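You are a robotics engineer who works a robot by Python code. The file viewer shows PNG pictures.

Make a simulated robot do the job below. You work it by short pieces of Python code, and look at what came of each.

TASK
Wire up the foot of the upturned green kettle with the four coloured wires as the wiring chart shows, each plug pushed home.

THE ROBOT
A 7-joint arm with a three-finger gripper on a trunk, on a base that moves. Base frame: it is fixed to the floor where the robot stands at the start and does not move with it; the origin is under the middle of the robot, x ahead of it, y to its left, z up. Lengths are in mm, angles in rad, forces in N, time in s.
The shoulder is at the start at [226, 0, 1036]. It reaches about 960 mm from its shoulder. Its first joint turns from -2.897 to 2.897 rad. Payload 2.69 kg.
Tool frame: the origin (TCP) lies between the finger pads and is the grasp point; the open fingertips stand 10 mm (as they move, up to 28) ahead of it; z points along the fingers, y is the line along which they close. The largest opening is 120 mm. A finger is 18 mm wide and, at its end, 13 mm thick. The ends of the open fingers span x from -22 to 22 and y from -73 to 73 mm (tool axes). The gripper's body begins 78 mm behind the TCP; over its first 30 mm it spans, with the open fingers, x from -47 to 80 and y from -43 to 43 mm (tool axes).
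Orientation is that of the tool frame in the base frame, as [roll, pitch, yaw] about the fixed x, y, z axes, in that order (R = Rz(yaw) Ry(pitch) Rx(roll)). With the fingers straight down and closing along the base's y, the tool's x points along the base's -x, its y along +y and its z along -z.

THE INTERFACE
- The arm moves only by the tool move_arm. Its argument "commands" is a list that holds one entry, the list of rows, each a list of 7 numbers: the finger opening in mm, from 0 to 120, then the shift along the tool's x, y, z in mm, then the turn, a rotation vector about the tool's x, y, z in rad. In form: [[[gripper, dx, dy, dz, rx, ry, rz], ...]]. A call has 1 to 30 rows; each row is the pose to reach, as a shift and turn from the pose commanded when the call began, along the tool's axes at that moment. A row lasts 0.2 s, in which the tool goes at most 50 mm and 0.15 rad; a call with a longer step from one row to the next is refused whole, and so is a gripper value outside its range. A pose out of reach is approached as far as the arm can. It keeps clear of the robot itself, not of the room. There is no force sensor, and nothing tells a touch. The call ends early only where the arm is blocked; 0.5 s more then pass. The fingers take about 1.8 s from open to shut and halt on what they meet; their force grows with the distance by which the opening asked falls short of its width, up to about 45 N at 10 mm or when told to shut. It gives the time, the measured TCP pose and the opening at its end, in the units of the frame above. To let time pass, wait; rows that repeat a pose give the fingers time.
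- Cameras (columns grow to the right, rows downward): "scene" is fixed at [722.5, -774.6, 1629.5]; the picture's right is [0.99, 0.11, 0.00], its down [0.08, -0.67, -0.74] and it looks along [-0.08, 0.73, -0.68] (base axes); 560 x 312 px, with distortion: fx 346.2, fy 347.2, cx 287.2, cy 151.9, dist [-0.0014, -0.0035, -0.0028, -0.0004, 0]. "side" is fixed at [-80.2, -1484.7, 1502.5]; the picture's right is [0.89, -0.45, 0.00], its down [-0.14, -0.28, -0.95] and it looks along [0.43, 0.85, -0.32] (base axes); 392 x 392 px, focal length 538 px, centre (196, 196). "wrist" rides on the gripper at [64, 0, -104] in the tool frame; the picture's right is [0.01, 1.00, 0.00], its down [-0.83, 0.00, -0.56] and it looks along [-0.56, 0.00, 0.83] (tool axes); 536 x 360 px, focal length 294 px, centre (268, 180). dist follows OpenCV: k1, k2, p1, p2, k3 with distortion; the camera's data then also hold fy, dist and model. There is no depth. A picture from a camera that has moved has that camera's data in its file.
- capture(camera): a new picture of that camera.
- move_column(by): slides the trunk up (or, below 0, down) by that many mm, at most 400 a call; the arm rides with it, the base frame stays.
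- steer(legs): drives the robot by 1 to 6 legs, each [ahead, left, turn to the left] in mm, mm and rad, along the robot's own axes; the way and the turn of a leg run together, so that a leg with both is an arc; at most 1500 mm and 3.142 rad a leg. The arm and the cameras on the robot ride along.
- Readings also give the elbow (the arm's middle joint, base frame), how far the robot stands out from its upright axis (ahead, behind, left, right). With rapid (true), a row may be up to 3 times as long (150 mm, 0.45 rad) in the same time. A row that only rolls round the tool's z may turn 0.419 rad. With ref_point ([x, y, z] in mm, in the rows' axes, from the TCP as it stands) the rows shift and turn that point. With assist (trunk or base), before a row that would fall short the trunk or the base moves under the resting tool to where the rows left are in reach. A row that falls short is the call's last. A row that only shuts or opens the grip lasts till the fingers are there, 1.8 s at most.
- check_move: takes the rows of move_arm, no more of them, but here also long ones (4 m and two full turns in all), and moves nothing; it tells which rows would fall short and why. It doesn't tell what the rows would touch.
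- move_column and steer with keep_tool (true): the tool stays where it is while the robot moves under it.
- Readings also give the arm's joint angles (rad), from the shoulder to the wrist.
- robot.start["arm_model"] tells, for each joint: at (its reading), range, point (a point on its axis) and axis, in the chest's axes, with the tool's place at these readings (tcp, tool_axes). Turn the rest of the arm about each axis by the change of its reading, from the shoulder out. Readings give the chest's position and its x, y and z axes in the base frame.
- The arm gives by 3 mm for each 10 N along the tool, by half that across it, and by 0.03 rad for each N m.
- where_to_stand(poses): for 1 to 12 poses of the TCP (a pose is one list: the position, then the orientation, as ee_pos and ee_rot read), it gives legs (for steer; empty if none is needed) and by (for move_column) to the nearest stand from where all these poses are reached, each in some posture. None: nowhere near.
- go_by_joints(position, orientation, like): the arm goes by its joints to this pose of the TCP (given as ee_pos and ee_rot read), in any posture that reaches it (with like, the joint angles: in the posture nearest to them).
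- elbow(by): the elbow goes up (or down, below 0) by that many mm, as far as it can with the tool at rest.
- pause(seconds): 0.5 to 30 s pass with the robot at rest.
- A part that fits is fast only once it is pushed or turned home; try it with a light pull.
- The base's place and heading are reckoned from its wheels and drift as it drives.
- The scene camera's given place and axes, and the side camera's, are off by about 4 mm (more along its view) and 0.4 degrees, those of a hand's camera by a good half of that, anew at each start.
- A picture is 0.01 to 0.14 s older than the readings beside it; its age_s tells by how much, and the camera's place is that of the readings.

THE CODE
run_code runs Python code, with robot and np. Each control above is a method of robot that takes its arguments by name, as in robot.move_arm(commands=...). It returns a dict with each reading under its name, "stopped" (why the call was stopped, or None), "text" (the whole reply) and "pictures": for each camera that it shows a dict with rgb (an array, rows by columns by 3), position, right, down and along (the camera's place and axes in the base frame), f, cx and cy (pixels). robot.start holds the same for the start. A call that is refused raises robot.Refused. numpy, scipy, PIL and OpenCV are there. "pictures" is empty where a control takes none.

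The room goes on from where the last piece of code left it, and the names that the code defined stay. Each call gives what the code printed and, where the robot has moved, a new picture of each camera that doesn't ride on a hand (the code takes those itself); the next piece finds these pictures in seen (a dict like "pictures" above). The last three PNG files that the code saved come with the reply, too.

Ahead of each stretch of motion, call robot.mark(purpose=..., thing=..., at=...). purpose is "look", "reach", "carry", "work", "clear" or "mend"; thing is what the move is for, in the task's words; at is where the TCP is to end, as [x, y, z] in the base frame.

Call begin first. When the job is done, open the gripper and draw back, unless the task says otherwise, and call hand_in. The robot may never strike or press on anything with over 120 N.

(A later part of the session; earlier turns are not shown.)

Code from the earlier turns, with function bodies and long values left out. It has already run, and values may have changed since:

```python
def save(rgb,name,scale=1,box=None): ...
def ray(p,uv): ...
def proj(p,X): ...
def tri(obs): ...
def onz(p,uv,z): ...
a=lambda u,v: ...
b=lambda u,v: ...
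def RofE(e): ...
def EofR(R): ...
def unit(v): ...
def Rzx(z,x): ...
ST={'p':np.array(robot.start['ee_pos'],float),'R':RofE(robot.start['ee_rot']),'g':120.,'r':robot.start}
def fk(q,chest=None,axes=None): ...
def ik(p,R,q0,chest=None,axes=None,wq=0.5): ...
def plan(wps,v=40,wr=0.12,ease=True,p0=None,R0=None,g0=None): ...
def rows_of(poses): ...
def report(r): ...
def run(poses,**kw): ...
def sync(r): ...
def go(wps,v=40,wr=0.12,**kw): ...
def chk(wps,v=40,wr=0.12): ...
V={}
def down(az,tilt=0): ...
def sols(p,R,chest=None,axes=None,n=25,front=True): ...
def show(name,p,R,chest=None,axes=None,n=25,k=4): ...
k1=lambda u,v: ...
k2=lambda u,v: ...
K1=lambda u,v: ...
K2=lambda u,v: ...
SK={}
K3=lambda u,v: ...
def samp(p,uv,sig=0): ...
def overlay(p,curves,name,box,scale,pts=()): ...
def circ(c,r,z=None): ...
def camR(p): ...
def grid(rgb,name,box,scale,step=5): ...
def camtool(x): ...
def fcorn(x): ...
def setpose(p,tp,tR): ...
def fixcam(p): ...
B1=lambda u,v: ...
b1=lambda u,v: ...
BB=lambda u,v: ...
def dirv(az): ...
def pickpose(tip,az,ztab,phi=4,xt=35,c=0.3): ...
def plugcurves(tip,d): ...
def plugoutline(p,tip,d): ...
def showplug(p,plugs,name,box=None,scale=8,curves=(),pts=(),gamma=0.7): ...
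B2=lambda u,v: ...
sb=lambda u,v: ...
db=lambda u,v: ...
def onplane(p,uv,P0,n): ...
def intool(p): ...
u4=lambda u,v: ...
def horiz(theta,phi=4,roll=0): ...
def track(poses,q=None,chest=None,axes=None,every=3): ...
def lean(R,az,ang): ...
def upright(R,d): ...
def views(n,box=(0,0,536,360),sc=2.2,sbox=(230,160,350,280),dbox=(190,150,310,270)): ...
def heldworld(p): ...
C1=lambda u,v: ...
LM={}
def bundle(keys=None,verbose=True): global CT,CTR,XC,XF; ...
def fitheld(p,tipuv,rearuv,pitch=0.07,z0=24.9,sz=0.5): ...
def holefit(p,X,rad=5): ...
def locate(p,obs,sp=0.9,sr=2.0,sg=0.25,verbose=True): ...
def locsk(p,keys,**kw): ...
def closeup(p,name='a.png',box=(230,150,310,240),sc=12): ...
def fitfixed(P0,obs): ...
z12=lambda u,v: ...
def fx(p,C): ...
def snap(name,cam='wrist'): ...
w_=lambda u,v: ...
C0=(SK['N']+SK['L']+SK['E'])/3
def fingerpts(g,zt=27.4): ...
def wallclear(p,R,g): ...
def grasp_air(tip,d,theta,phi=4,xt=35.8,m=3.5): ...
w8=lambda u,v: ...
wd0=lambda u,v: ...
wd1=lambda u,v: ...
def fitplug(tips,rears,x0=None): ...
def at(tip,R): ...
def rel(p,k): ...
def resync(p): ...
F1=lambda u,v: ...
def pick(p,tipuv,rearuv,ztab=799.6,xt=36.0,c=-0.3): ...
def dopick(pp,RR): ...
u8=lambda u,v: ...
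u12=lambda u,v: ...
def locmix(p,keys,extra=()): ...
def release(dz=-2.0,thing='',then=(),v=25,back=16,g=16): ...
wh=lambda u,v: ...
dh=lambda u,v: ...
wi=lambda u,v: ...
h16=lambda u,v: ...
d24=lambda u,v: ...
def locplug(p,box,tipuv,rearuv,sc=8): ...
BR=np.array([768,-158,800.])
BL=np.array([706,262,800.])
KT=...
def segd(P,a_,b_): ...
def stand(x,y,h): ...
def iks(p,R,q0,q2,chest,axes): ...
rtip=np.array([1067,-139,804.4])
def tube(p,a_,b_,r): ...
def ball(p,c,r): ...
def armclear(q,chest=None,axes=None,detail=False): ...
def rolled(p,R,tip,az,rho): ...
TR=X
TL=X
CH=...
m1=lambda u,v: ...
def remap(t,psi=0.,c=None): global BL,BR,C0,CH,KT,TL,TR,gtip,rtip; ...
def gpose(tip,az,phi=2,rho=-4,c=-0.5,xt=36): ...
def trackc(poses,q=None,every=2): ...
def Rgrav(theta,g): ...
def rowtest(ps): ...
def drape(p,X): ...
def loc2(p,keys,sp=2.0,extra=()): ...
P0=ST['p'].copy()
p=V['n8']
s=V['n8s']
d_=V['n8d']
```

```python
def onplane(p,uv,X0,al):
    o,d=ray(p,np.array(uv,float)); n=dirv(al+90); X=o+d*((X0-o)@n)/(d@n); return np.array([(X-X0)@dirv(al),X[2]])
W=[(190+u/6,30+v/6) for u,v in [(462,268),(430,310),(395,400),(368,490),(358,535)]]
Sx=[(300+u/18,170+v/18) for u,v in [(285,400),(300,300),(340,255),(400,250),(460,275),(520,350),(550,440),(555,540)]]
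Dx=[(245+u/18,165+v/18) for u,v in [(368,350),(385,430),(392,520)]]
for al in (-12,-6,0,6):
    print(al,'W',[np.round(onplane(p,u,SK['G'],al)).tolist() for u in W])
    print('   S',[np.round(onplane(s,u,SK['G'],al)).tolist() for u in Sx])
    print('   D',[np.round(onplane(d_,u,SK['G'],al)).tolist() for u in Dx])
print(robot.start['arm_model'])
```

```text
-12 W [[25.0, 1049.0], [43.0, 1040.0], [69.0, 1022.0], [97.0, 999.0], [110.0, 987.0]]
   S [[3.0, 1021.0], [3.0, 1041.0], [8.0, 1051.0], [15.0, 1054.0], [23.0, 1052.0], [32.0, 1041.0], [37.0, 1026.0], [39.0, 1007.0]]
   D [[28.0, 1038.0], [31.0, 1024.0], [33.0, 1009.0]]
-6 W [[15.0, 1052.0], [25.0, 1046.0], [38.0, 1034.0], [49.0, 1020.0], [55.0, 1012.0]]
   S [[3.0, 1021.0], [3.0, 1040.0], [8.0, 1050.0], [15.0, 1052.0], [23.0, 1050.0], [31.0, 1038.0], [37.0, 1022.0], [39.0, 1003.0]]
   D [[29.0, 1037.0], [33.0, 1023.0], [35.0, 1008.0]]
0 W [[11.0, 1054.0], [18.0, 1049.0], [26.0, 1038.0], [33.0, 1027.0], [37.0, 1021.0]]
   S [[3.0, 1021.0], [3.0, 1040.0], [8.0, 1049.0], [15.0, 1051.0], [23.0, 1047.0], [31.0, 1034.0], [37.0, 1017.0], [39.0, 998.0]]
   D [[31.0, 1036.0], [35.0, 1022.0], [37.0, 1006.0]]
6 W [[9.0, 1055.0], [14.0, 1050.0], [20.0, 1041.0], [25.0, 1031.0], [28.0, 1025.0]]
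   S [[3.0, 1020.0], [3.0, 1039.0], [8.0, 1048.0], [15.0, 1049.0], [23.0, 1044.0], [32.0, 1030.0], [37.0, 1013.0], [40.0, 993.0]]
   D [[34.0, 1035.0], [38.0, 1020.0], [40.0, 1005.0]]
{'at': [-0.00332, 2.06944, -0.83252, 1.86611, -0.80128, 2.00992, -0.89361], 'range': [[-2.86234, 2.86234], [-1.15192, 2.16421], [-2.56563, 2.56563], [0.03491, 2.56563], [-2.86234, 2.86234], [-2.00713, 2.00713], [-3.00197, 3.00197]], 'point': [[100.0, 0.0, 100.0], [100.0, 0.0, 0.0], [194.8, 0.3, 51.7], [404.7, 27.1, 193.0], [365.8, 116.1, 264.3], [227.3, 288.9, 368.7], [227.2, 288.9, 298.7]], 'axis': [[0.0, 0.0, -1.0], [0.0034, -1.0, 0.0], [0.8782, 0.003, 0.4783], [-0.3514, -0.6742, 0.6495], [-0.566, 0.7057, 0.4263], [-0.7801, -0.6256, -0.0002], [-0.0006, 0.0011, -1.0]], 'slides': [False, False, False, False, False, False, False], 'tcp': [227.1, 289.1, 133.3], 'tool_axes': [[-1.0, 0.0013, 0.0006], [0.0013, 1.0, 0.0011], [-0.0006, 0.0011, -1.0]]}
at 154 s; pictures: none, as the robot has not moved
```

```python
def edge(y): return 458+(303-y)*107/744
FP=lambda al,D=41: SK['G']+D*dirv(al)+[0,0,913-999.5]
dn=np.array([0,0,-1.])
import itertools
def sols(p,R,ch,ax,q2s=(1.4,1.65,1.9)):
    out=[]
    for q2 in q2s:
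        for q0 in ([0.3,q2,-1.2,1.3,0.,1.5,0],[0.3,q2,-1.2,1.3,0.,1.5,2],[0.3,q2,-1.2,1.3,0.,1.5,-2],[0.3,q2,-1.2,1.3,2.5,-1.5,1],[0.3,q2,-1.2,1.3,-2.5,-1.5,1],[0.3,q2,-1.2,1.3,0,-1.5,-1.5],[0.3,q2,-1.2,1.3,0,-1.5,1.5]):
            q,e=iks(p,R,np.array(q0),q2,ch,ax)
            if e<1 and not any(np.abs(q-o).max()<0.1 for o in out): out.append(q)
    return out
for (y,h) in ((-450,0.14),(-600,0.14),(-750,0.14)):
    x=edge(y)-325; ch,ax=stand(x,y,h); print('stand',round(x),y)
    for name,(pp,RR) in (('grasp165',grasp_air(FP(45),dn,165)),('E140',(SK['E']-horiz(140)@np.array([-36,0,26.]),horiz(140)))):
        for q in sols(pp,RR,ch,ax):
            print('  ',name,np.round(q,2).tolist(),np.round(fk(q,ch,ax)[2][3]),np.round(armclear(q,ch,ax)))
```

```text
stand 241 -450
   grasp165 [0.68, 1.4, -1.57, 1.55, -0.25, 1.87, -1.6] [ 787. -572.  975.] [52. 50.]
   grasp165 [0.68, 1.35, -1.53, 1.55, 2.86, -1.88, 1.59] [ 785. -570.  960.] [52. 50.]
   grasp165 [0.65, 1.65, -1.83, 1.55, -0.06, 1.83, -1.86] [ 795. -564. 1056.] [52. 50.]
   grasp165 [0.54, 1.9, -2.13, 1.55, 0.15, 1.84, -2.14] [ 796. -526. 1135.] [52. 50.]
   grasp165 [0.42, 2.04, -2.36, 1.55, -2.86, -1.88, 0.82] [ 792. -486. 1176.] [52. 50.]
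   E140 [1.18, 1.4, -1.4, 1.93, -0.17, 1.59, -1.36] [ 676. -707.  981.] [185.  26.]
   E140 [1.14, 1.24, -1.28, 1.93, 2.86, -1.62, 1.94] [ 680. -689.  930.] [185.  26.]
   E140 [1.2, 1.65, -1.58, 1.93, 0.0, 1.57, -1.61] [ 673. -713. 1064.] [185.  26.]
   E140 [1.17, 1.9, -1.76, 1.93, 0.17, 1.59, -1.86] [ 671. -695. 1146.] [185.  26.]
   E140 [1.13, 2.05, -1.89, 1.93, -2.86, -1.62, 1.13] [ 672. -671. 1193.] [185.  26.]
stand 263 -600
   grasp165 [0.34, 1.4, -1.55, 1.4, -0.24, 1.69, -1.59] [ 841. -606.  976.] [52. 50.]
   grasp165 [0.34, 1.37, -1.51, 1.4, 2.86, -1.7, 1.59] [ 839. -605.  965.] [52. 50.]
   grasp165 [0.31, 1.65, -1.85, 1.4, 0.03, 1.66, -1.84] [ 847. -597. 1055.] [52. 50.]
   grasp165 [0.22, 1.85, -2.14, 1.39, -2.86, -1.7, 1.08] [ 839. -566. 1118.] [52. 50.]
   grasp165 [0.19, 1.9, -2.21, 1.4, 0.34, 1.71, -2.11] [ 835. -556. 1132.] [52. 50.]
   E140 [0.87, 1.4, -1.41, 1.97, -0.25, 1.25, -1.32] [ 776. -778.  980.] [185.  26.]
   E140 [0.86, 1.37, -1.38, 1.97, 2.86, -1.26, 1.86] [ 776. -776.  969.] [185.  26.]
   E140 [0.88, 1.65, -1.58, 1.97, 0.01, 1.22, -1.58] [ 774. -786. 1064.] [185.  26.]
   E140 [0.86, 1.91, -1.76, 1.97, -2.86, -1.26, 1.28] [ 766. -767. 1150.] [185.  26.]
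   E140 [0.86, 1.9, -1.75, 1.97, 0.26, 1.25, -1.85] [ 767. -769. 1146.] [185.  26.]
stand 284 -750
   grasp165 [-0.07, 1.4, -1.48, 1.01, -0.27, 1.67, -1.59] [ 848. -610.  978.] [52. 50.]
   grasp165 [-0.07, 1.39, -1.46, 1.01, 2.86, -1.67, 1.56] [ 848. -610.  976.] [52. 50.]
   grasp165 [-0.13, 1.7, -2.05, 1.0, -2.86, -1.67, 1.24] [ 846. -592. 1067.] [52. 51.]
   grasp165 [-0.11, 1.65, -1.94, 1.01, 0.18, 1.66, -1.84] [ 849. -599. 1052.] [52. 50.]
   grasp165 [-0.31, 1.89, -2.57, 1.01, 0.72, 1.79, -2.13] [ 816. -549. 1123.] [52. 50.]
   grasp165 [-0.31, 1.9, -2.57, 1.01, -2.43, -1.79, 1.01] [ 816. -549. 1123.] [52. 50.]
   E140 [0.48, 1.4, -1.39, 1.83, -0.34, 1.02, -1.27] [ 855. -806.  981.] [185.  26.]
   E140 [0.48, 1.4, -1.39, 1.83, 2.8, -1.02, 1.87] [ 855. -806.  981.] [185.  26.]
   E140 [0.5, 1.65, -1.59, 1.83, 0.01, 0.98, -1.57] [ 856. -813. 1064.] [185.  26.]
   E140 [0.49, 1.84, -1.74, 1.83, -2.86, -1.01, 1.35] [ 848. -805. 1125.] [185.  26.]
   E140 [0.47, 1.9, -1.79, 1.83, 0.37, 1.03, -1.86] [ 844. -799. 1145.] [185.  26.]
at 154 s; pictures: none, as the robot has not moved
```

```python
def pl(p,R): return [float(x) for x in np.r_[p,EofR(R)]]
for th_ in (155,165,172):
    A_=grasp_air(FP(45),dn,th_); E_=(SK['E']-horiz(140)@np.array([-36,0,26.]),horiz(140))
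    r=robot.where_to_stand(poses=[pl(*A_),pl(*E_),pl(A_[0]+[0,0,130],A_[1])]); print(th_,r['text'])
for al in (0,20,30,45,60,75):
    print(al,'r %.1f'%np.linalg.norm((FP(al)-C0)[:2]),[ (th_,round(wallclear(*grasp_air(FP(al),dn,th_),13)[0],1)) for th_ in (145,155,165,172)])
grid(V['n8s']['rgb'],'a.png',(0,0,560,312),2.4); grid(V['n8d']['rgb'],'b.png',(0,0,392,392),2.8)
```

```text
155 legs: [[300.0, -150.0, 0.0]]
by: 0.0
165 legs: [[300.0, -225.0, 0.0]]
by: 0.0
172 legs: [[375.0, -225.0, 0.0]]
by: 0.0
0 r 83.5 [(145, np.float64(-11.5)), (155, np.float64(-10.8)), (165, np.float64(-9.3)), (172, np.float64(-7.8))]
20 r 90.9 [(145, np.float64(-4.1)), (155, np.float64(-4.0)), (165, np.float64(-3.2)), (172, np.float64(-2.1))]
30 r 93.6 [(145, np.float64(-1.2)), (155, np.float64(-1.5)), (165, np.float64(-0.9)), (172, np.float64(-0.1))]
45 r 96.3 [(145, np.float64(-2.5)), (155, np.float64(1.4)), (165, np.float64(1.4)), (172, np.float64(1.9))]
60 r 97.5 [(145, np.float64(-5.9)), (155, np.float64(1.2)), (165, np.float64(2.5)), (172, np.float64(2.6))]
75 r 97.0 [(145, np.float64(-10.4)), (155, np.float64(-3.7)), (165, np.float64(2.2)), (172, np.float64(2.0))]
at 154 s; pictures: scene, side, a.png, b.png
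```

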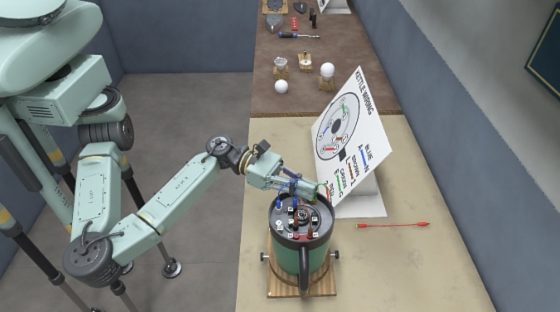

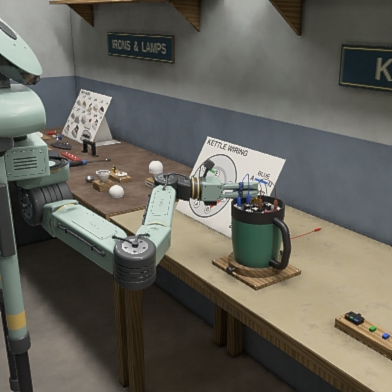

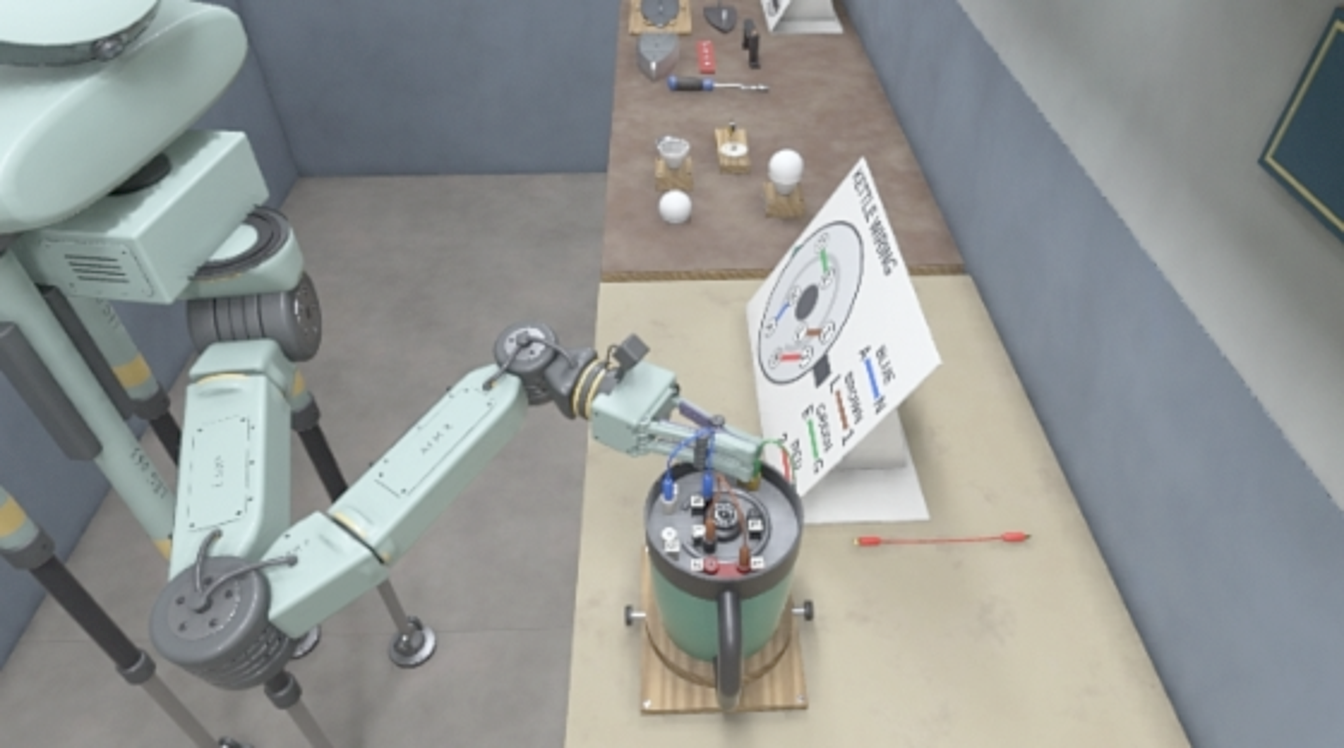

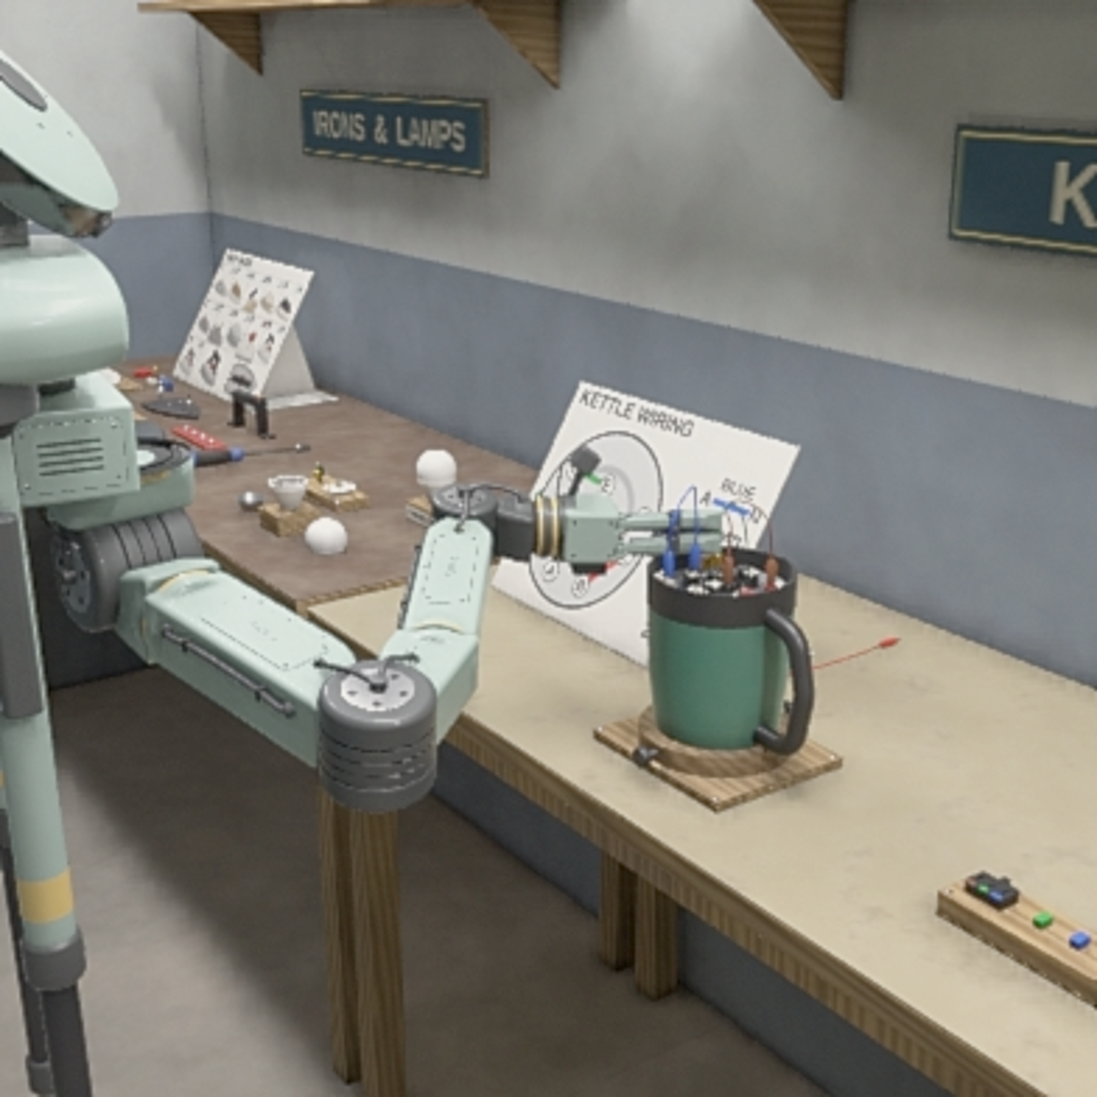

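```python
def wallx(y): return 1136+(-143-y)*0.1438
def clr(q,ch=None,ax=None):
    tcp,R,P=fk(q,ch,ax); w=min(wallx(P[5][1])-P[5][0]-55,wallx(tcp[1])-tcp[0]-40)
    hand=tcp+np.r_[fingerpts(16),[[x,y,z] for x in(-47,40) for y in(-43,43) for z in(-78,-140)]]@R.T
    hk=min(np.linalg.norm(KT[:,None]-hand[None],axis=2).min(),999); hc=np.linalg.norm(CH[::3,None]-hand[None],axis=2).min()
    return np.round(np.r_[armclear(q,ch,ax),hc,hk,w])
print(KT.min(0),KT.max(0),CH.min(0),CH.max(0))
z_=ST['R'][:,2]
up=(ST['p']-z_*50+[0,0,150],horiz(-15))
ps=plan([(ST['p']-z_*30+[0,0,25],ST['R'],16),(up[0],up[1],16)])
qa=trackc(ps)
ch0=np.array(ST['r']['chest position']); ax0=np.array(ST['r']['chest axes'])
DR=np.array([305,-400,0.])
for t in np.linspace(0,1,9): print('ride',t,clr(qa,ch0+t*DR,ax0),np.round(fk(qa,ch0+t*DR,ax0)[0]))
ch1=ch0+DR
pre=(np.array([835,-280,1085.]),horiz(158))
qb,e=iks(*pre,np.array([0.5,1.65,-1.7,1.45,0,1.75,-1.8]),1.6,ch1,ax0); print(qb,e)
for t in np.linspace(0,1,11):
    q=qa+(qb-qa)*t; print('swing %.1f'%t,clr(q,ch1,ax0),np.round(fk(q,ch1,ax0)[0]))
for nm,(pp,RR) in (('grasp',grasp_air(FP(45),dn,165)),('E',(SK['E']-horiz(150)@np.array([-36,0,26.])-[0,0,10],horiz(150))),('red',pickpose(rtip,8,799.6))):
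    for q2 in (1.4,1.6,1.9):
        q,e=iks(pp,RR,qb if nm!='red' else np.array([0.2,1.6,-1.5,0.8,-1.3,1.6,-2.4]),q2,ch1,ax0); print(nm,q,round(e,1),clr(q,ch1,ax0))
```

```text
[ 628.83 -420.5   880.  ] [ 778.83 -223.14 1095.  ] [ 705.78 -160.5   800.  ] [ 909.04  281.26 1065.02]
0 [ 698. -236. 1037.] [1.31, 1.41, -1.47, 2.42, 0.02, -1.47, -1.8] err 0.0 [207.  20.]
2 [ 674. -227. 1083.] [1.32, 1.46, -1.32, 2.48, 0.19, -1.52, -1.84] err 0.0 [249.  49.]
4 [ 665. -223. 1147.] [1.32, 1.53, -1.11, 2.46, 0.43, -1.49, -1.91] err 0.0 [290.  74.]
6 [ 659. -221. 1182.] [1.32, 1.57, -1.0, 2.42, 0.56, -1.48, -1.95] err 0.0 [313.  96.]
ride 0.0 [313.  96. 253.  63. 448.] [ 659. -221. 1182.]
ride 0.125 [292.  56. 242.  61. 417.] [ 698. -271. 1182.]
ride 0.25 [281.  39. 247.  45. 386.] [ 736. -321. 1182.]
ride 0.375 [281.  39. 267.  47. 355.] [ 774. -371. 1182.]
ride 0.5 [292.  47. 286.  49. 324.] [ 812. -421. 1182.]
ride 0.625 [313.  69. 310.  65. 293.] [ 850. -471. 1182.]
ride 0.75 [343.  98. 343. 113. 262.] [ 888. -521. 1182.]
ride 0.875 [380. 134. 382. 170. 231.] [ 926. -571. 1182.]
ride 1.0 [418. 179. 421. 229. 200.] [ 964. -621. 1182.]
[ 0.42  1.6  -1.43  1.34 -0.04  1.85 -1.45] 2.347693157782007e-13
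swing 0.0 [418. 179. 421. 229. 200.] [ 964. -621. 1182.]
swing 0.1 [384. 181. 383. 224. 142.] [1013. -549. 1211.]
swing 0.2 [347. 185. 340. 219. 105.] [1038. -475. 1237.]
swing 0.3 [311. 189. 300. 213.  90.] [1043. -403. 1255.]
swing 0.4 [274. 194. 262. 204.  95.] [1030. -339. 1262.]
swing 0.5 [238. 193. 227. 193. 115.] [1001. -287. 1256.]
swing 0.6 [202. 179. 191. 180. 148.] [ 964. -249. 1236.]
swing 0.7 [169. 156. 141. 153. 138.] [ 922. -229. 1205.]
swing 0.8 [143. 133. 105. 123. 109.] [ 883. -229. 1166.]
swing 0.9 [129. 118. 102.  74.  83.] [ 852. -247. 1124.]
swing 1.0 [130. 111. 125.  40.  61.] [ 835. -280. 1085.]
grasp [ 0.31  1.4  -1.55  1.42 -0.24  1.78 -1.59] 0.0 [52. 50. 56.  4. 94.]
grasp [ 0.29  1.6  -1.79  1.42 -0.05  1.75 -1.8 ] 0.0 [52. 50. 56.  4. 94.]
grasp [ 0.16  1.9  -2.2   1.42  0.27  1.78 -2.13] 0.0 [52. 50. 56.  4. 94.]
E [ 0.71  1.4  -1.42  1.82 -0.21  1.55 -1.38] 0.0 [164.  23. 163.   3. 165.]
E [ 0.72  1.6  -1.57  1.82 -0.04  1.53 -1.58] 0.0 [164.  23. 163.   3. 165.]
E [ 0.68  1.9  -1.82  1.82  0.21  1.55 -1.88] 0.0 [164.  23. 163.   3. 165.]
red [-0.11  1.4  -1.18  1.05 -1.98  1.77 -2.22] 0.0 [ 51.  15. 108. 227.  66.]
red [-0.07  1.6  -1.54  1.05 -1.62  1.58 -2.17] 0.0 [ 51.  49. 108. 227.  66.]
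red [-0.14  1.9  -2.1   1.05 -1.07  1.27 -2.24] 0.0 [ 51.  54. 108. 227.  66.]
at 154 s; pictures: none, as the robot has not moved
```

```python
z_=ST['R'][:,2]; P0=ST['p'].copy()
ps=release(-2.2,'green plug in socket G',[(P0-z_*34+[3,6,40],None,18),(P0-z_*48+[4,8,110],None,22),(P0-z_*50+[4,8,155],horiz(-15),26)],v=32,back=16)
rowtest(ps); r=run(ps)
q=np.array(r['joint angles']); ch0=np.array(r['chest position']); ax0=np.array(r['chest axes'])
for t in np.linspace(0,0.75,7): print('ride',t,clr(q,ch0+t*DR,ax0))
p=views('o1',sbox=(250,140,370,260),dbox=(200,150,320,270))
```

```text
every row is in reach
t 156.6 pos [ 660.9 -211.1 1183.5] err [-2.6   2.08 -3.13] roterr(mrad) [1.8  1.56 3.35] g 25.2 stopped None
  q [1.269, 1.553, -0.984, 2.414, 0.548, -1.518, -1.965] elbow [295.0, -447.7, 1048.8] chest [61.2, -111.9, 1037.0]
ride 0.0 [311. 101. 250.  67. 444.]
ride 0.125 [288.  60. 237.  62. 413.]
ride 0.25 [276.  42. 241.  49. 382.]
ride 0.375 [275.  43. 260.  52. 351.]
ride 0.5 [285.  48. 278.  50. 320.]
ride 0.625 [305.  67. 302.  63. 289.]
ride 0.75 [335.  94. 335. 108. 258.]
at 157 s; pictures: scene, side, a.png, b.png, c.png
```

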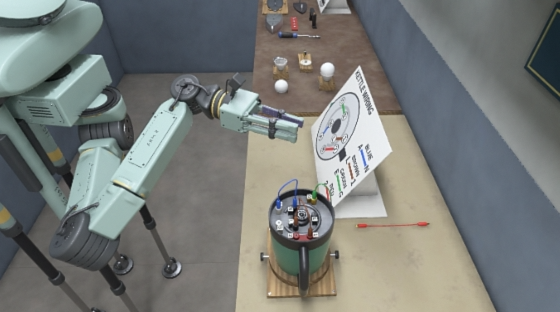

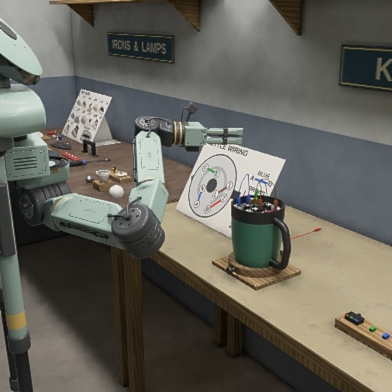

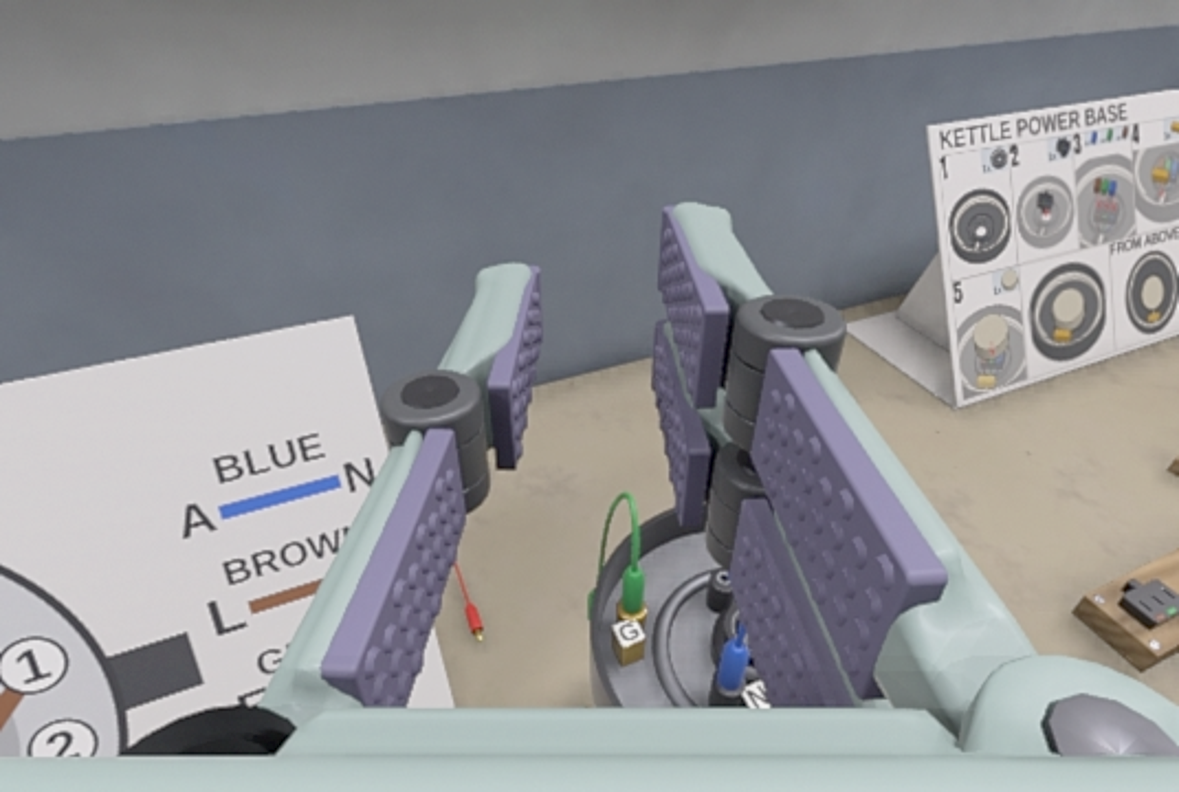

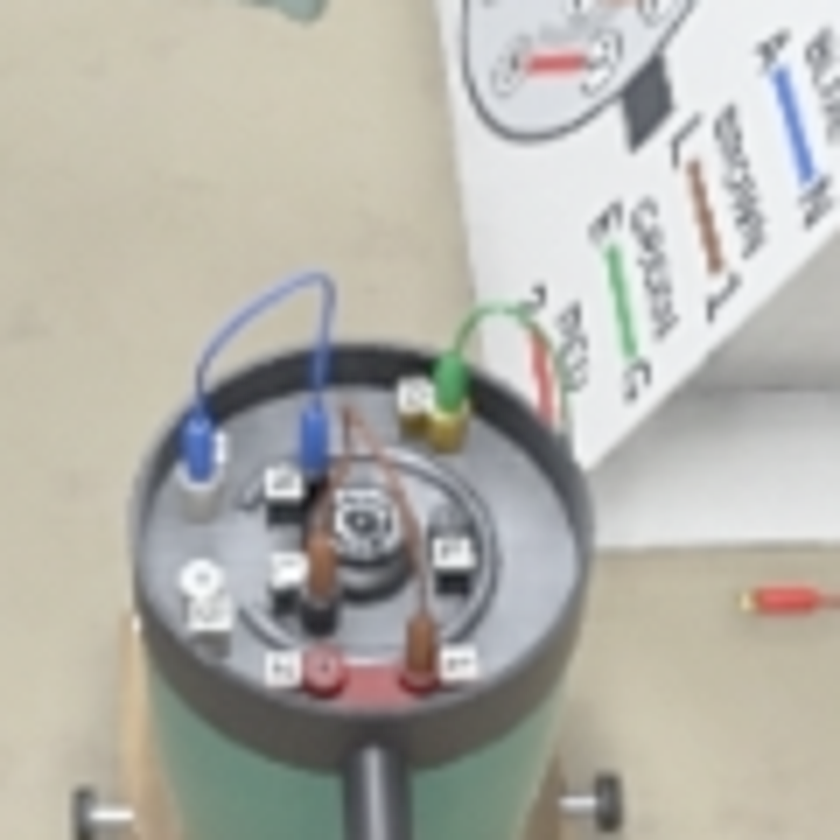

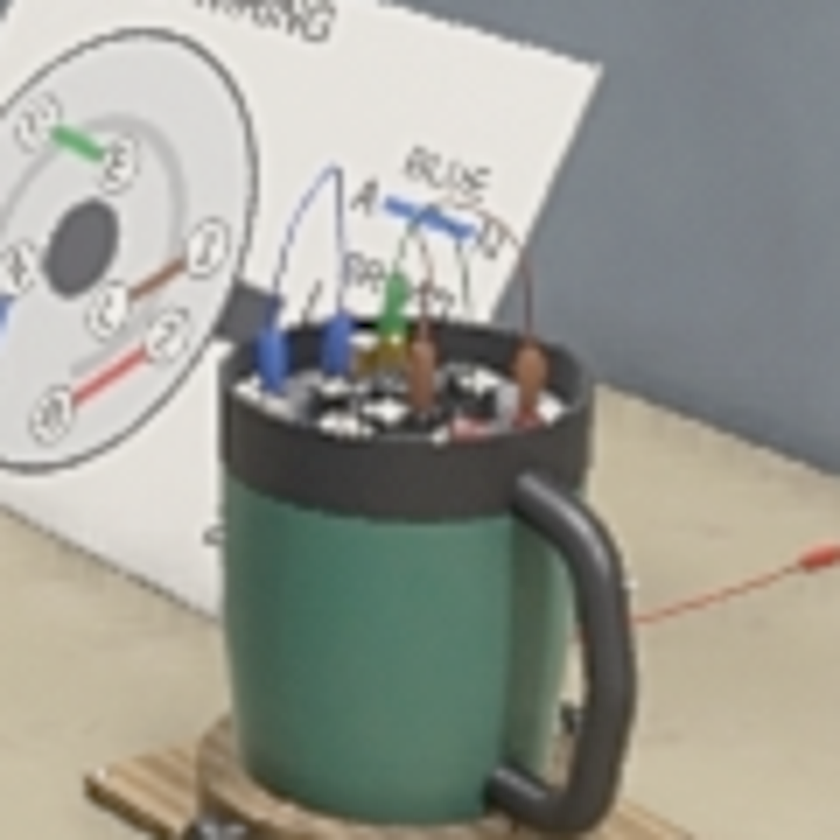

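```python
p=V['o1']
b=onz(p,(957/2.2,404/2.2),800); b2=onz(p,(1179/2.2,338/2.2),800); print('poster foot',b,b2,'back',onz(p,(822/2.2,322/2.2),800))
for z in (1000,1030,1065): print(z,onz(p,(929/2.2,126/2.2),z))
print('block',onz(p,(1075/2.2,610/2.2),800),onz(p,(1143/2.2,668/2.2),800))
print('red near tip',onz(p,(480/2.2,640/2.2),804.3))
grid(p['rgb'],'a.png',(240,210,340,330),9)
```

```text
poster foot [1011.37 -730.72  800.  ] [ 1055.87 -1103.92   800.  ] back [1206.89 -676.31  800.  ]
1000 [1348.93 -874.96 1000.  ]
1030 [1256.6  -793.46 1030.  ]
1065 [1148.88 -698.37 1065.  ]
block [ 761.37 -640.34  800.  ] [ 708.33 -648.61  800.  ]
red near tip [ 852.96 -175.16  804.3 ]
at 157 s; pictures: a.png
```

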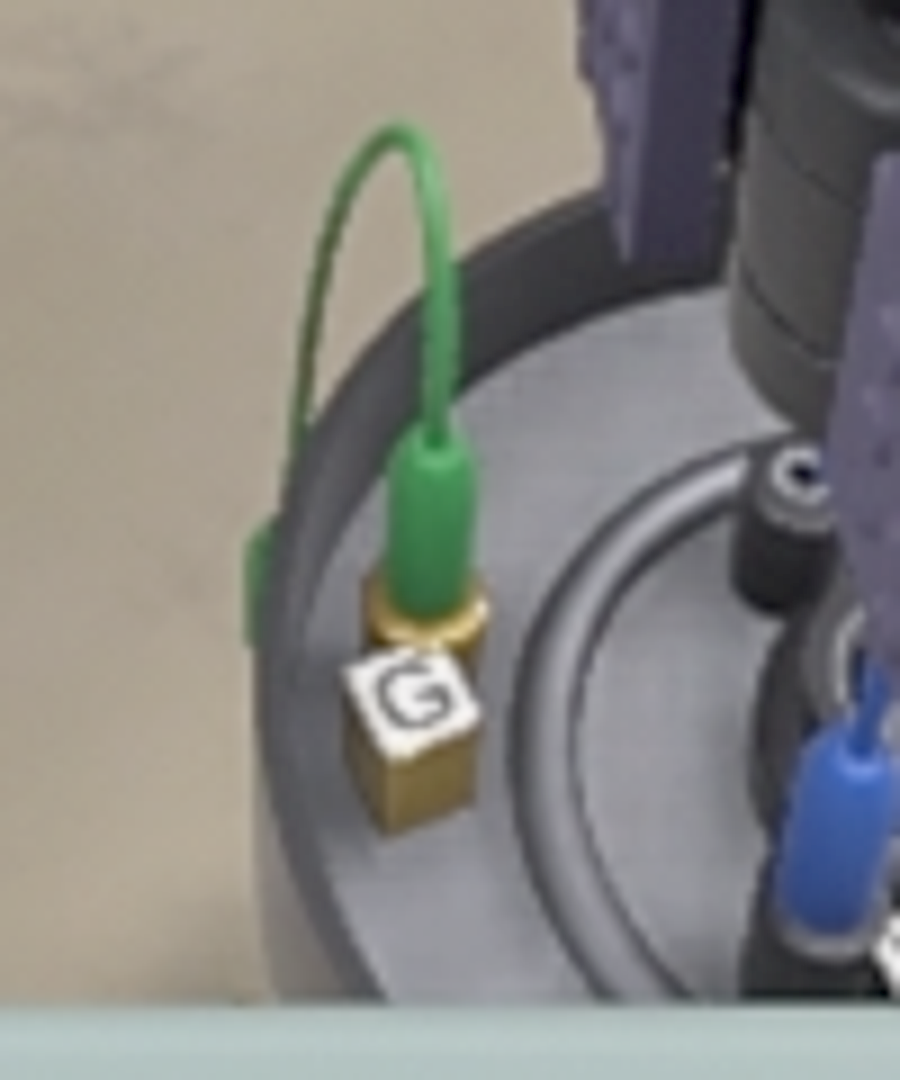

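```python
robot.mark(purpose='reach',thing='free plug of the green wire',at=[820.,-275.,1100.])
r=robot.steer(legs=[[308,-397,0.0]]); print(r['text']); sync(r)
q=np.array(r['joint angles']); qa=q
pre=(np.array([820,-275,1100.]),horiz(158))
qb,e=iks(*pre,np.array([0.42,1.6,-1.43,1.34,0,1.85,-1.45]),1.62,None,None); print(qb,e)
for t in np.linspace(0,1,11):
    q=qa+(qb-qa)*t; print('swing %.1f'%t,clr(q),np.round(fk(q)[0]))
```

```text
t: 160.0
ee_pos: [976.2, -615.4, 1184.6]
ee_rot: [-3.122, -1.501, -0.274]
gripper_width: 25.2
joint angles: [1.269, 1.553, -0.986, 2.412, 0.546, -1.515, -1.965]
elbow: [608.0, -853.5, 1051.4]
trunk travel left (down, up): [-614.0, 0.0]
robot x, y, heading: [246.8, -519.7, -0.003]
stands out: [763.0, 306.0, 306.0, 406.0]
chest position: [374.1, -516.9, 1035.6]
chest axes: [[1.0, -0.0007, -0.0004], [0.0007, 1.0, 0.0005], [0.0004, -0.0005, 1.0]]
[ 0.45  1.62 -1.42  1.43 -0.01  1.78 -1.42] 2.3947227290508724e-13
swing 0.0 [410. 177. 414. 230. 187.] [ 977. -614. 1183.]
swing 0.1 [377. 178. 376. 223. 132.] [1021. -541. 1213.]
swing 0.2 [339. 180. 332. 217.  99.] [1043. -465. 1239.]
swing 0.3 [302. 183. 291. 209.  88.] [1044. -393. 1257.]
swing 0.4 [266. 186. 253. 198.  96.] [1027. -328. 1265.]
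swing 0.5 [230. 185. 219. 186. 120.] [ 995. -276. 1260.]
swing 0.6 [195. 172. 190. 172. 156.] [ 954. -239. 1243.]
swing 0.7 [164. 148. 146. 144. 148.] [ 910. -221. 1214.]
swing 0.8 [140. 124. 115. 120. 121.] [ 869. -221. 1178.]
swing 0.9 [127. 106. 109.  69.  96.] [ 838. -241. 1138.]
swing 1.0 [127. 100. 130.  29.  75.] [ 820. -275. 1100.]
at 160 s; pictures: scene, side
```

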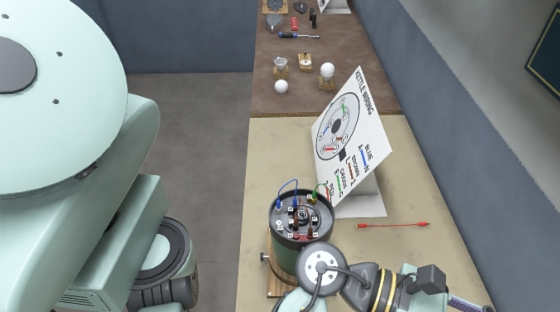

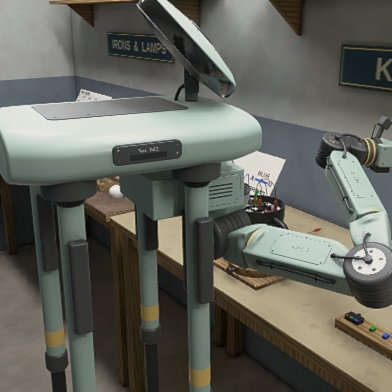

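```python
pre=(np.array([835,-285,1130.]),horiz(156))
qb,e=iks(*pre,qb,1.62,None,None); print(qb,e)
a_=fk(qa)[0]; u_=unit(pre[0]-a_)
dev=[np.linalg.norm(np.cross(fk(qa+(qb-qa)*t)[0]-a_,u_)) for t in np.linspace(0,1,21)]; print(max(dev), min(clr(qa+(qb-qa)*t).min() for t in np.linspace(0,1,11)))
robot.mark(purpose='reach',thing='free plug of the green wire',at=[835.,-285.,1130.])
try:
    r=robot.go_by_joints(position=[float(x) for x in pre[0]],orientation=[float(x) for x in EofR(pre[1])],like=[float(x) for x in qb]); print(r['text']); sync(r)
    p=views('o2',sbox=(250,140,430,280),dbox=(200,120,392,280))
except robot.Refused as ex: print(ex)
```

```text
[ 0.44  1.62 -1.34  1.37 -0.01  1.8  -1.34] 2.1159014713681417e-13
209.12872426112207 50.0
t: 164.8
ee_pos: [835.0, -285.3, 1130.4]
ee_rot: [-3.117, -1.497, 2.694]
gripper_width: 25.2
joint angles: [0.452, 1.957, -1.758, 1.372, 0.314, 1.848, -1.688]
elbow: [788.9, -633.4, 1165.1]
trunk travel left (down, up): [-614.0, 0.0]
robot x, y, heading: [246.5, -519.3, -0.005]
stands out: [850.0, 306.0, 306.0, 306.0]
chest position: [374.9, -517.1, 1037.2]
chest axes: [[1.0, -0.0009, 0.0001], [0.0009, 1.0, 0.0], [-0.0001, 0.0, 1.0]]
at 165 s; pictures: scene, side, a.png, b.png, c.png
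```

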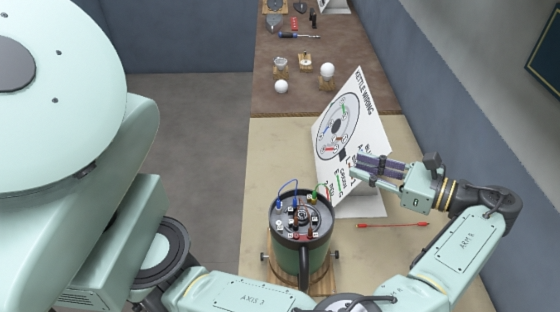

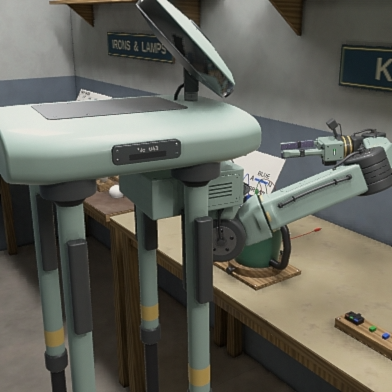

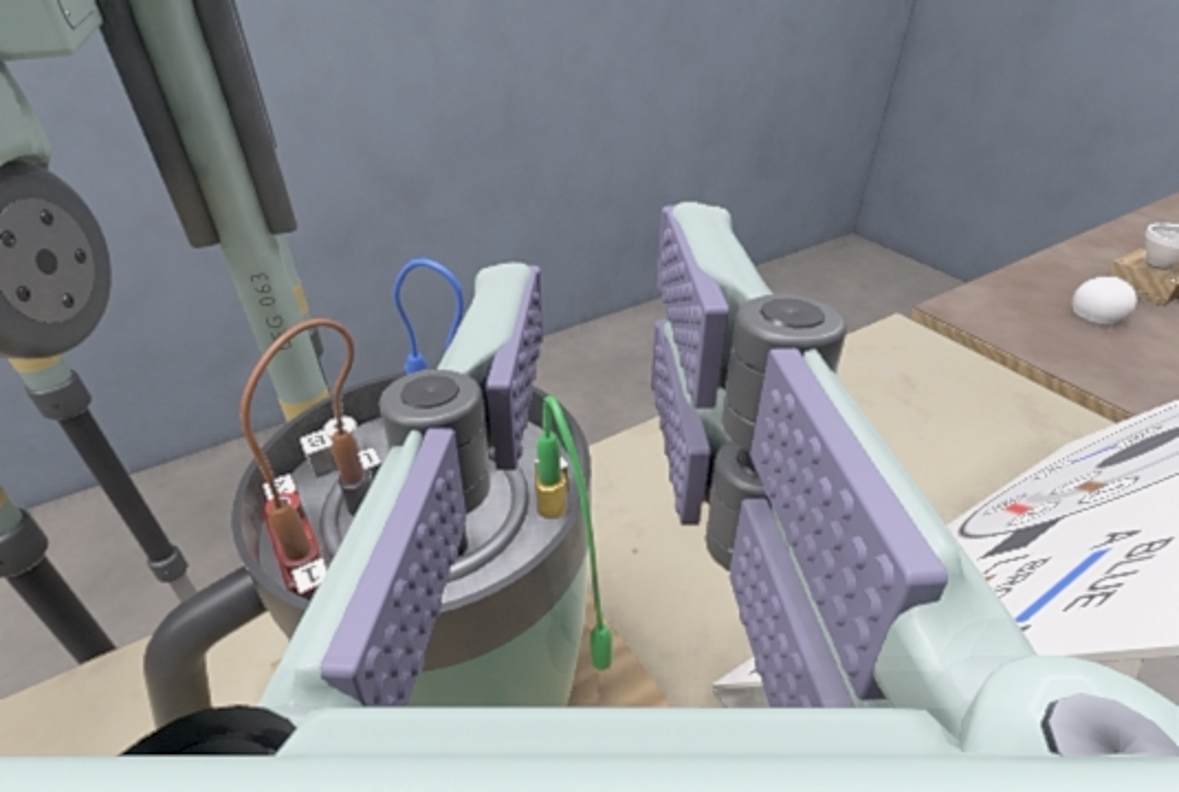

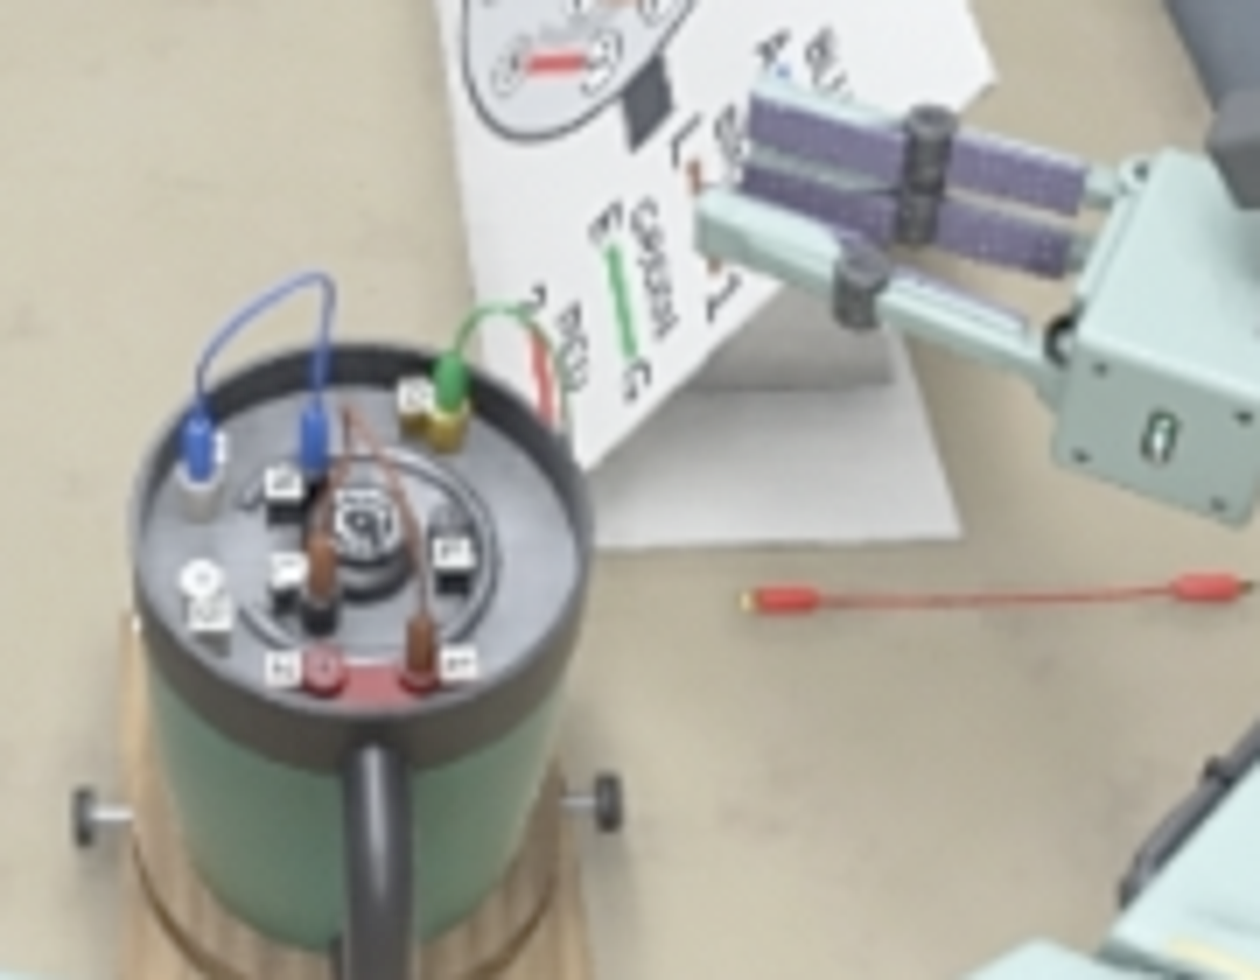

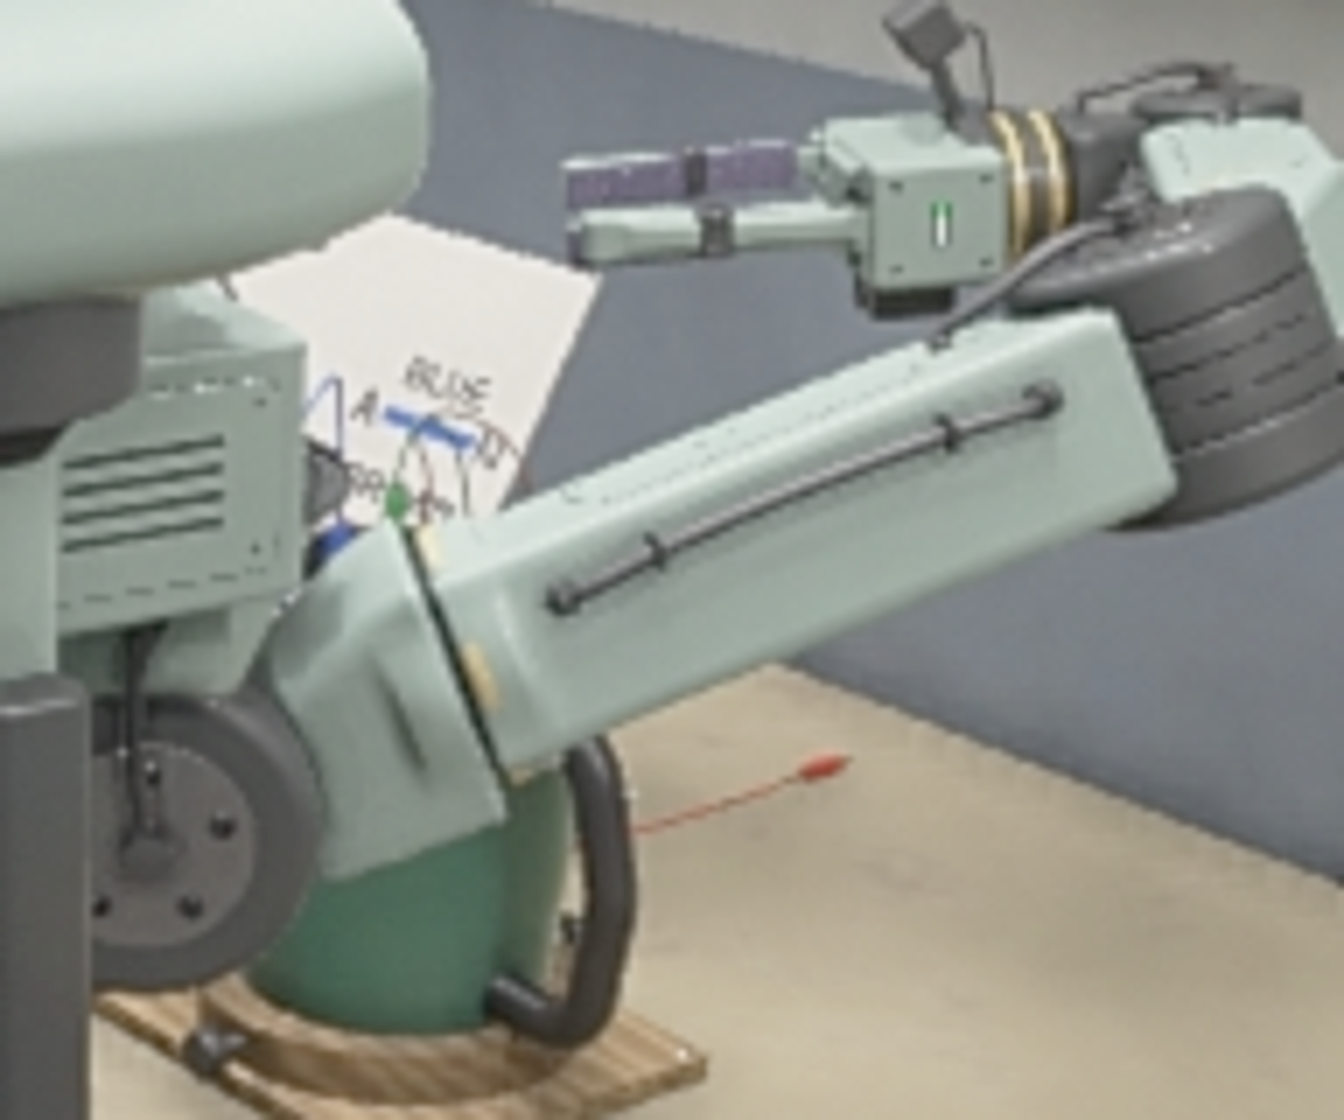

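```python
p=V['o2']; setpose(p,*p['prior'])
seated=lambda k:(SK[k]-[0,0,9.7],dn)
def overlay(p,name,box,sc,keys='GL1AN',extra=()):
    showplug(p,[seated(k) for k in keys]+list(extra),name,box,sc,curves=[circ(SK[k],2.0) for k in SK]+[circ(C0,75,C0[2]+3.4)])
overlay(p,'a.png',(95,150,215,280),8); overlay(p,'b.png',(200,170,300,315),7)
```

```text
at 165 s; pictures: a.png, b.png
```

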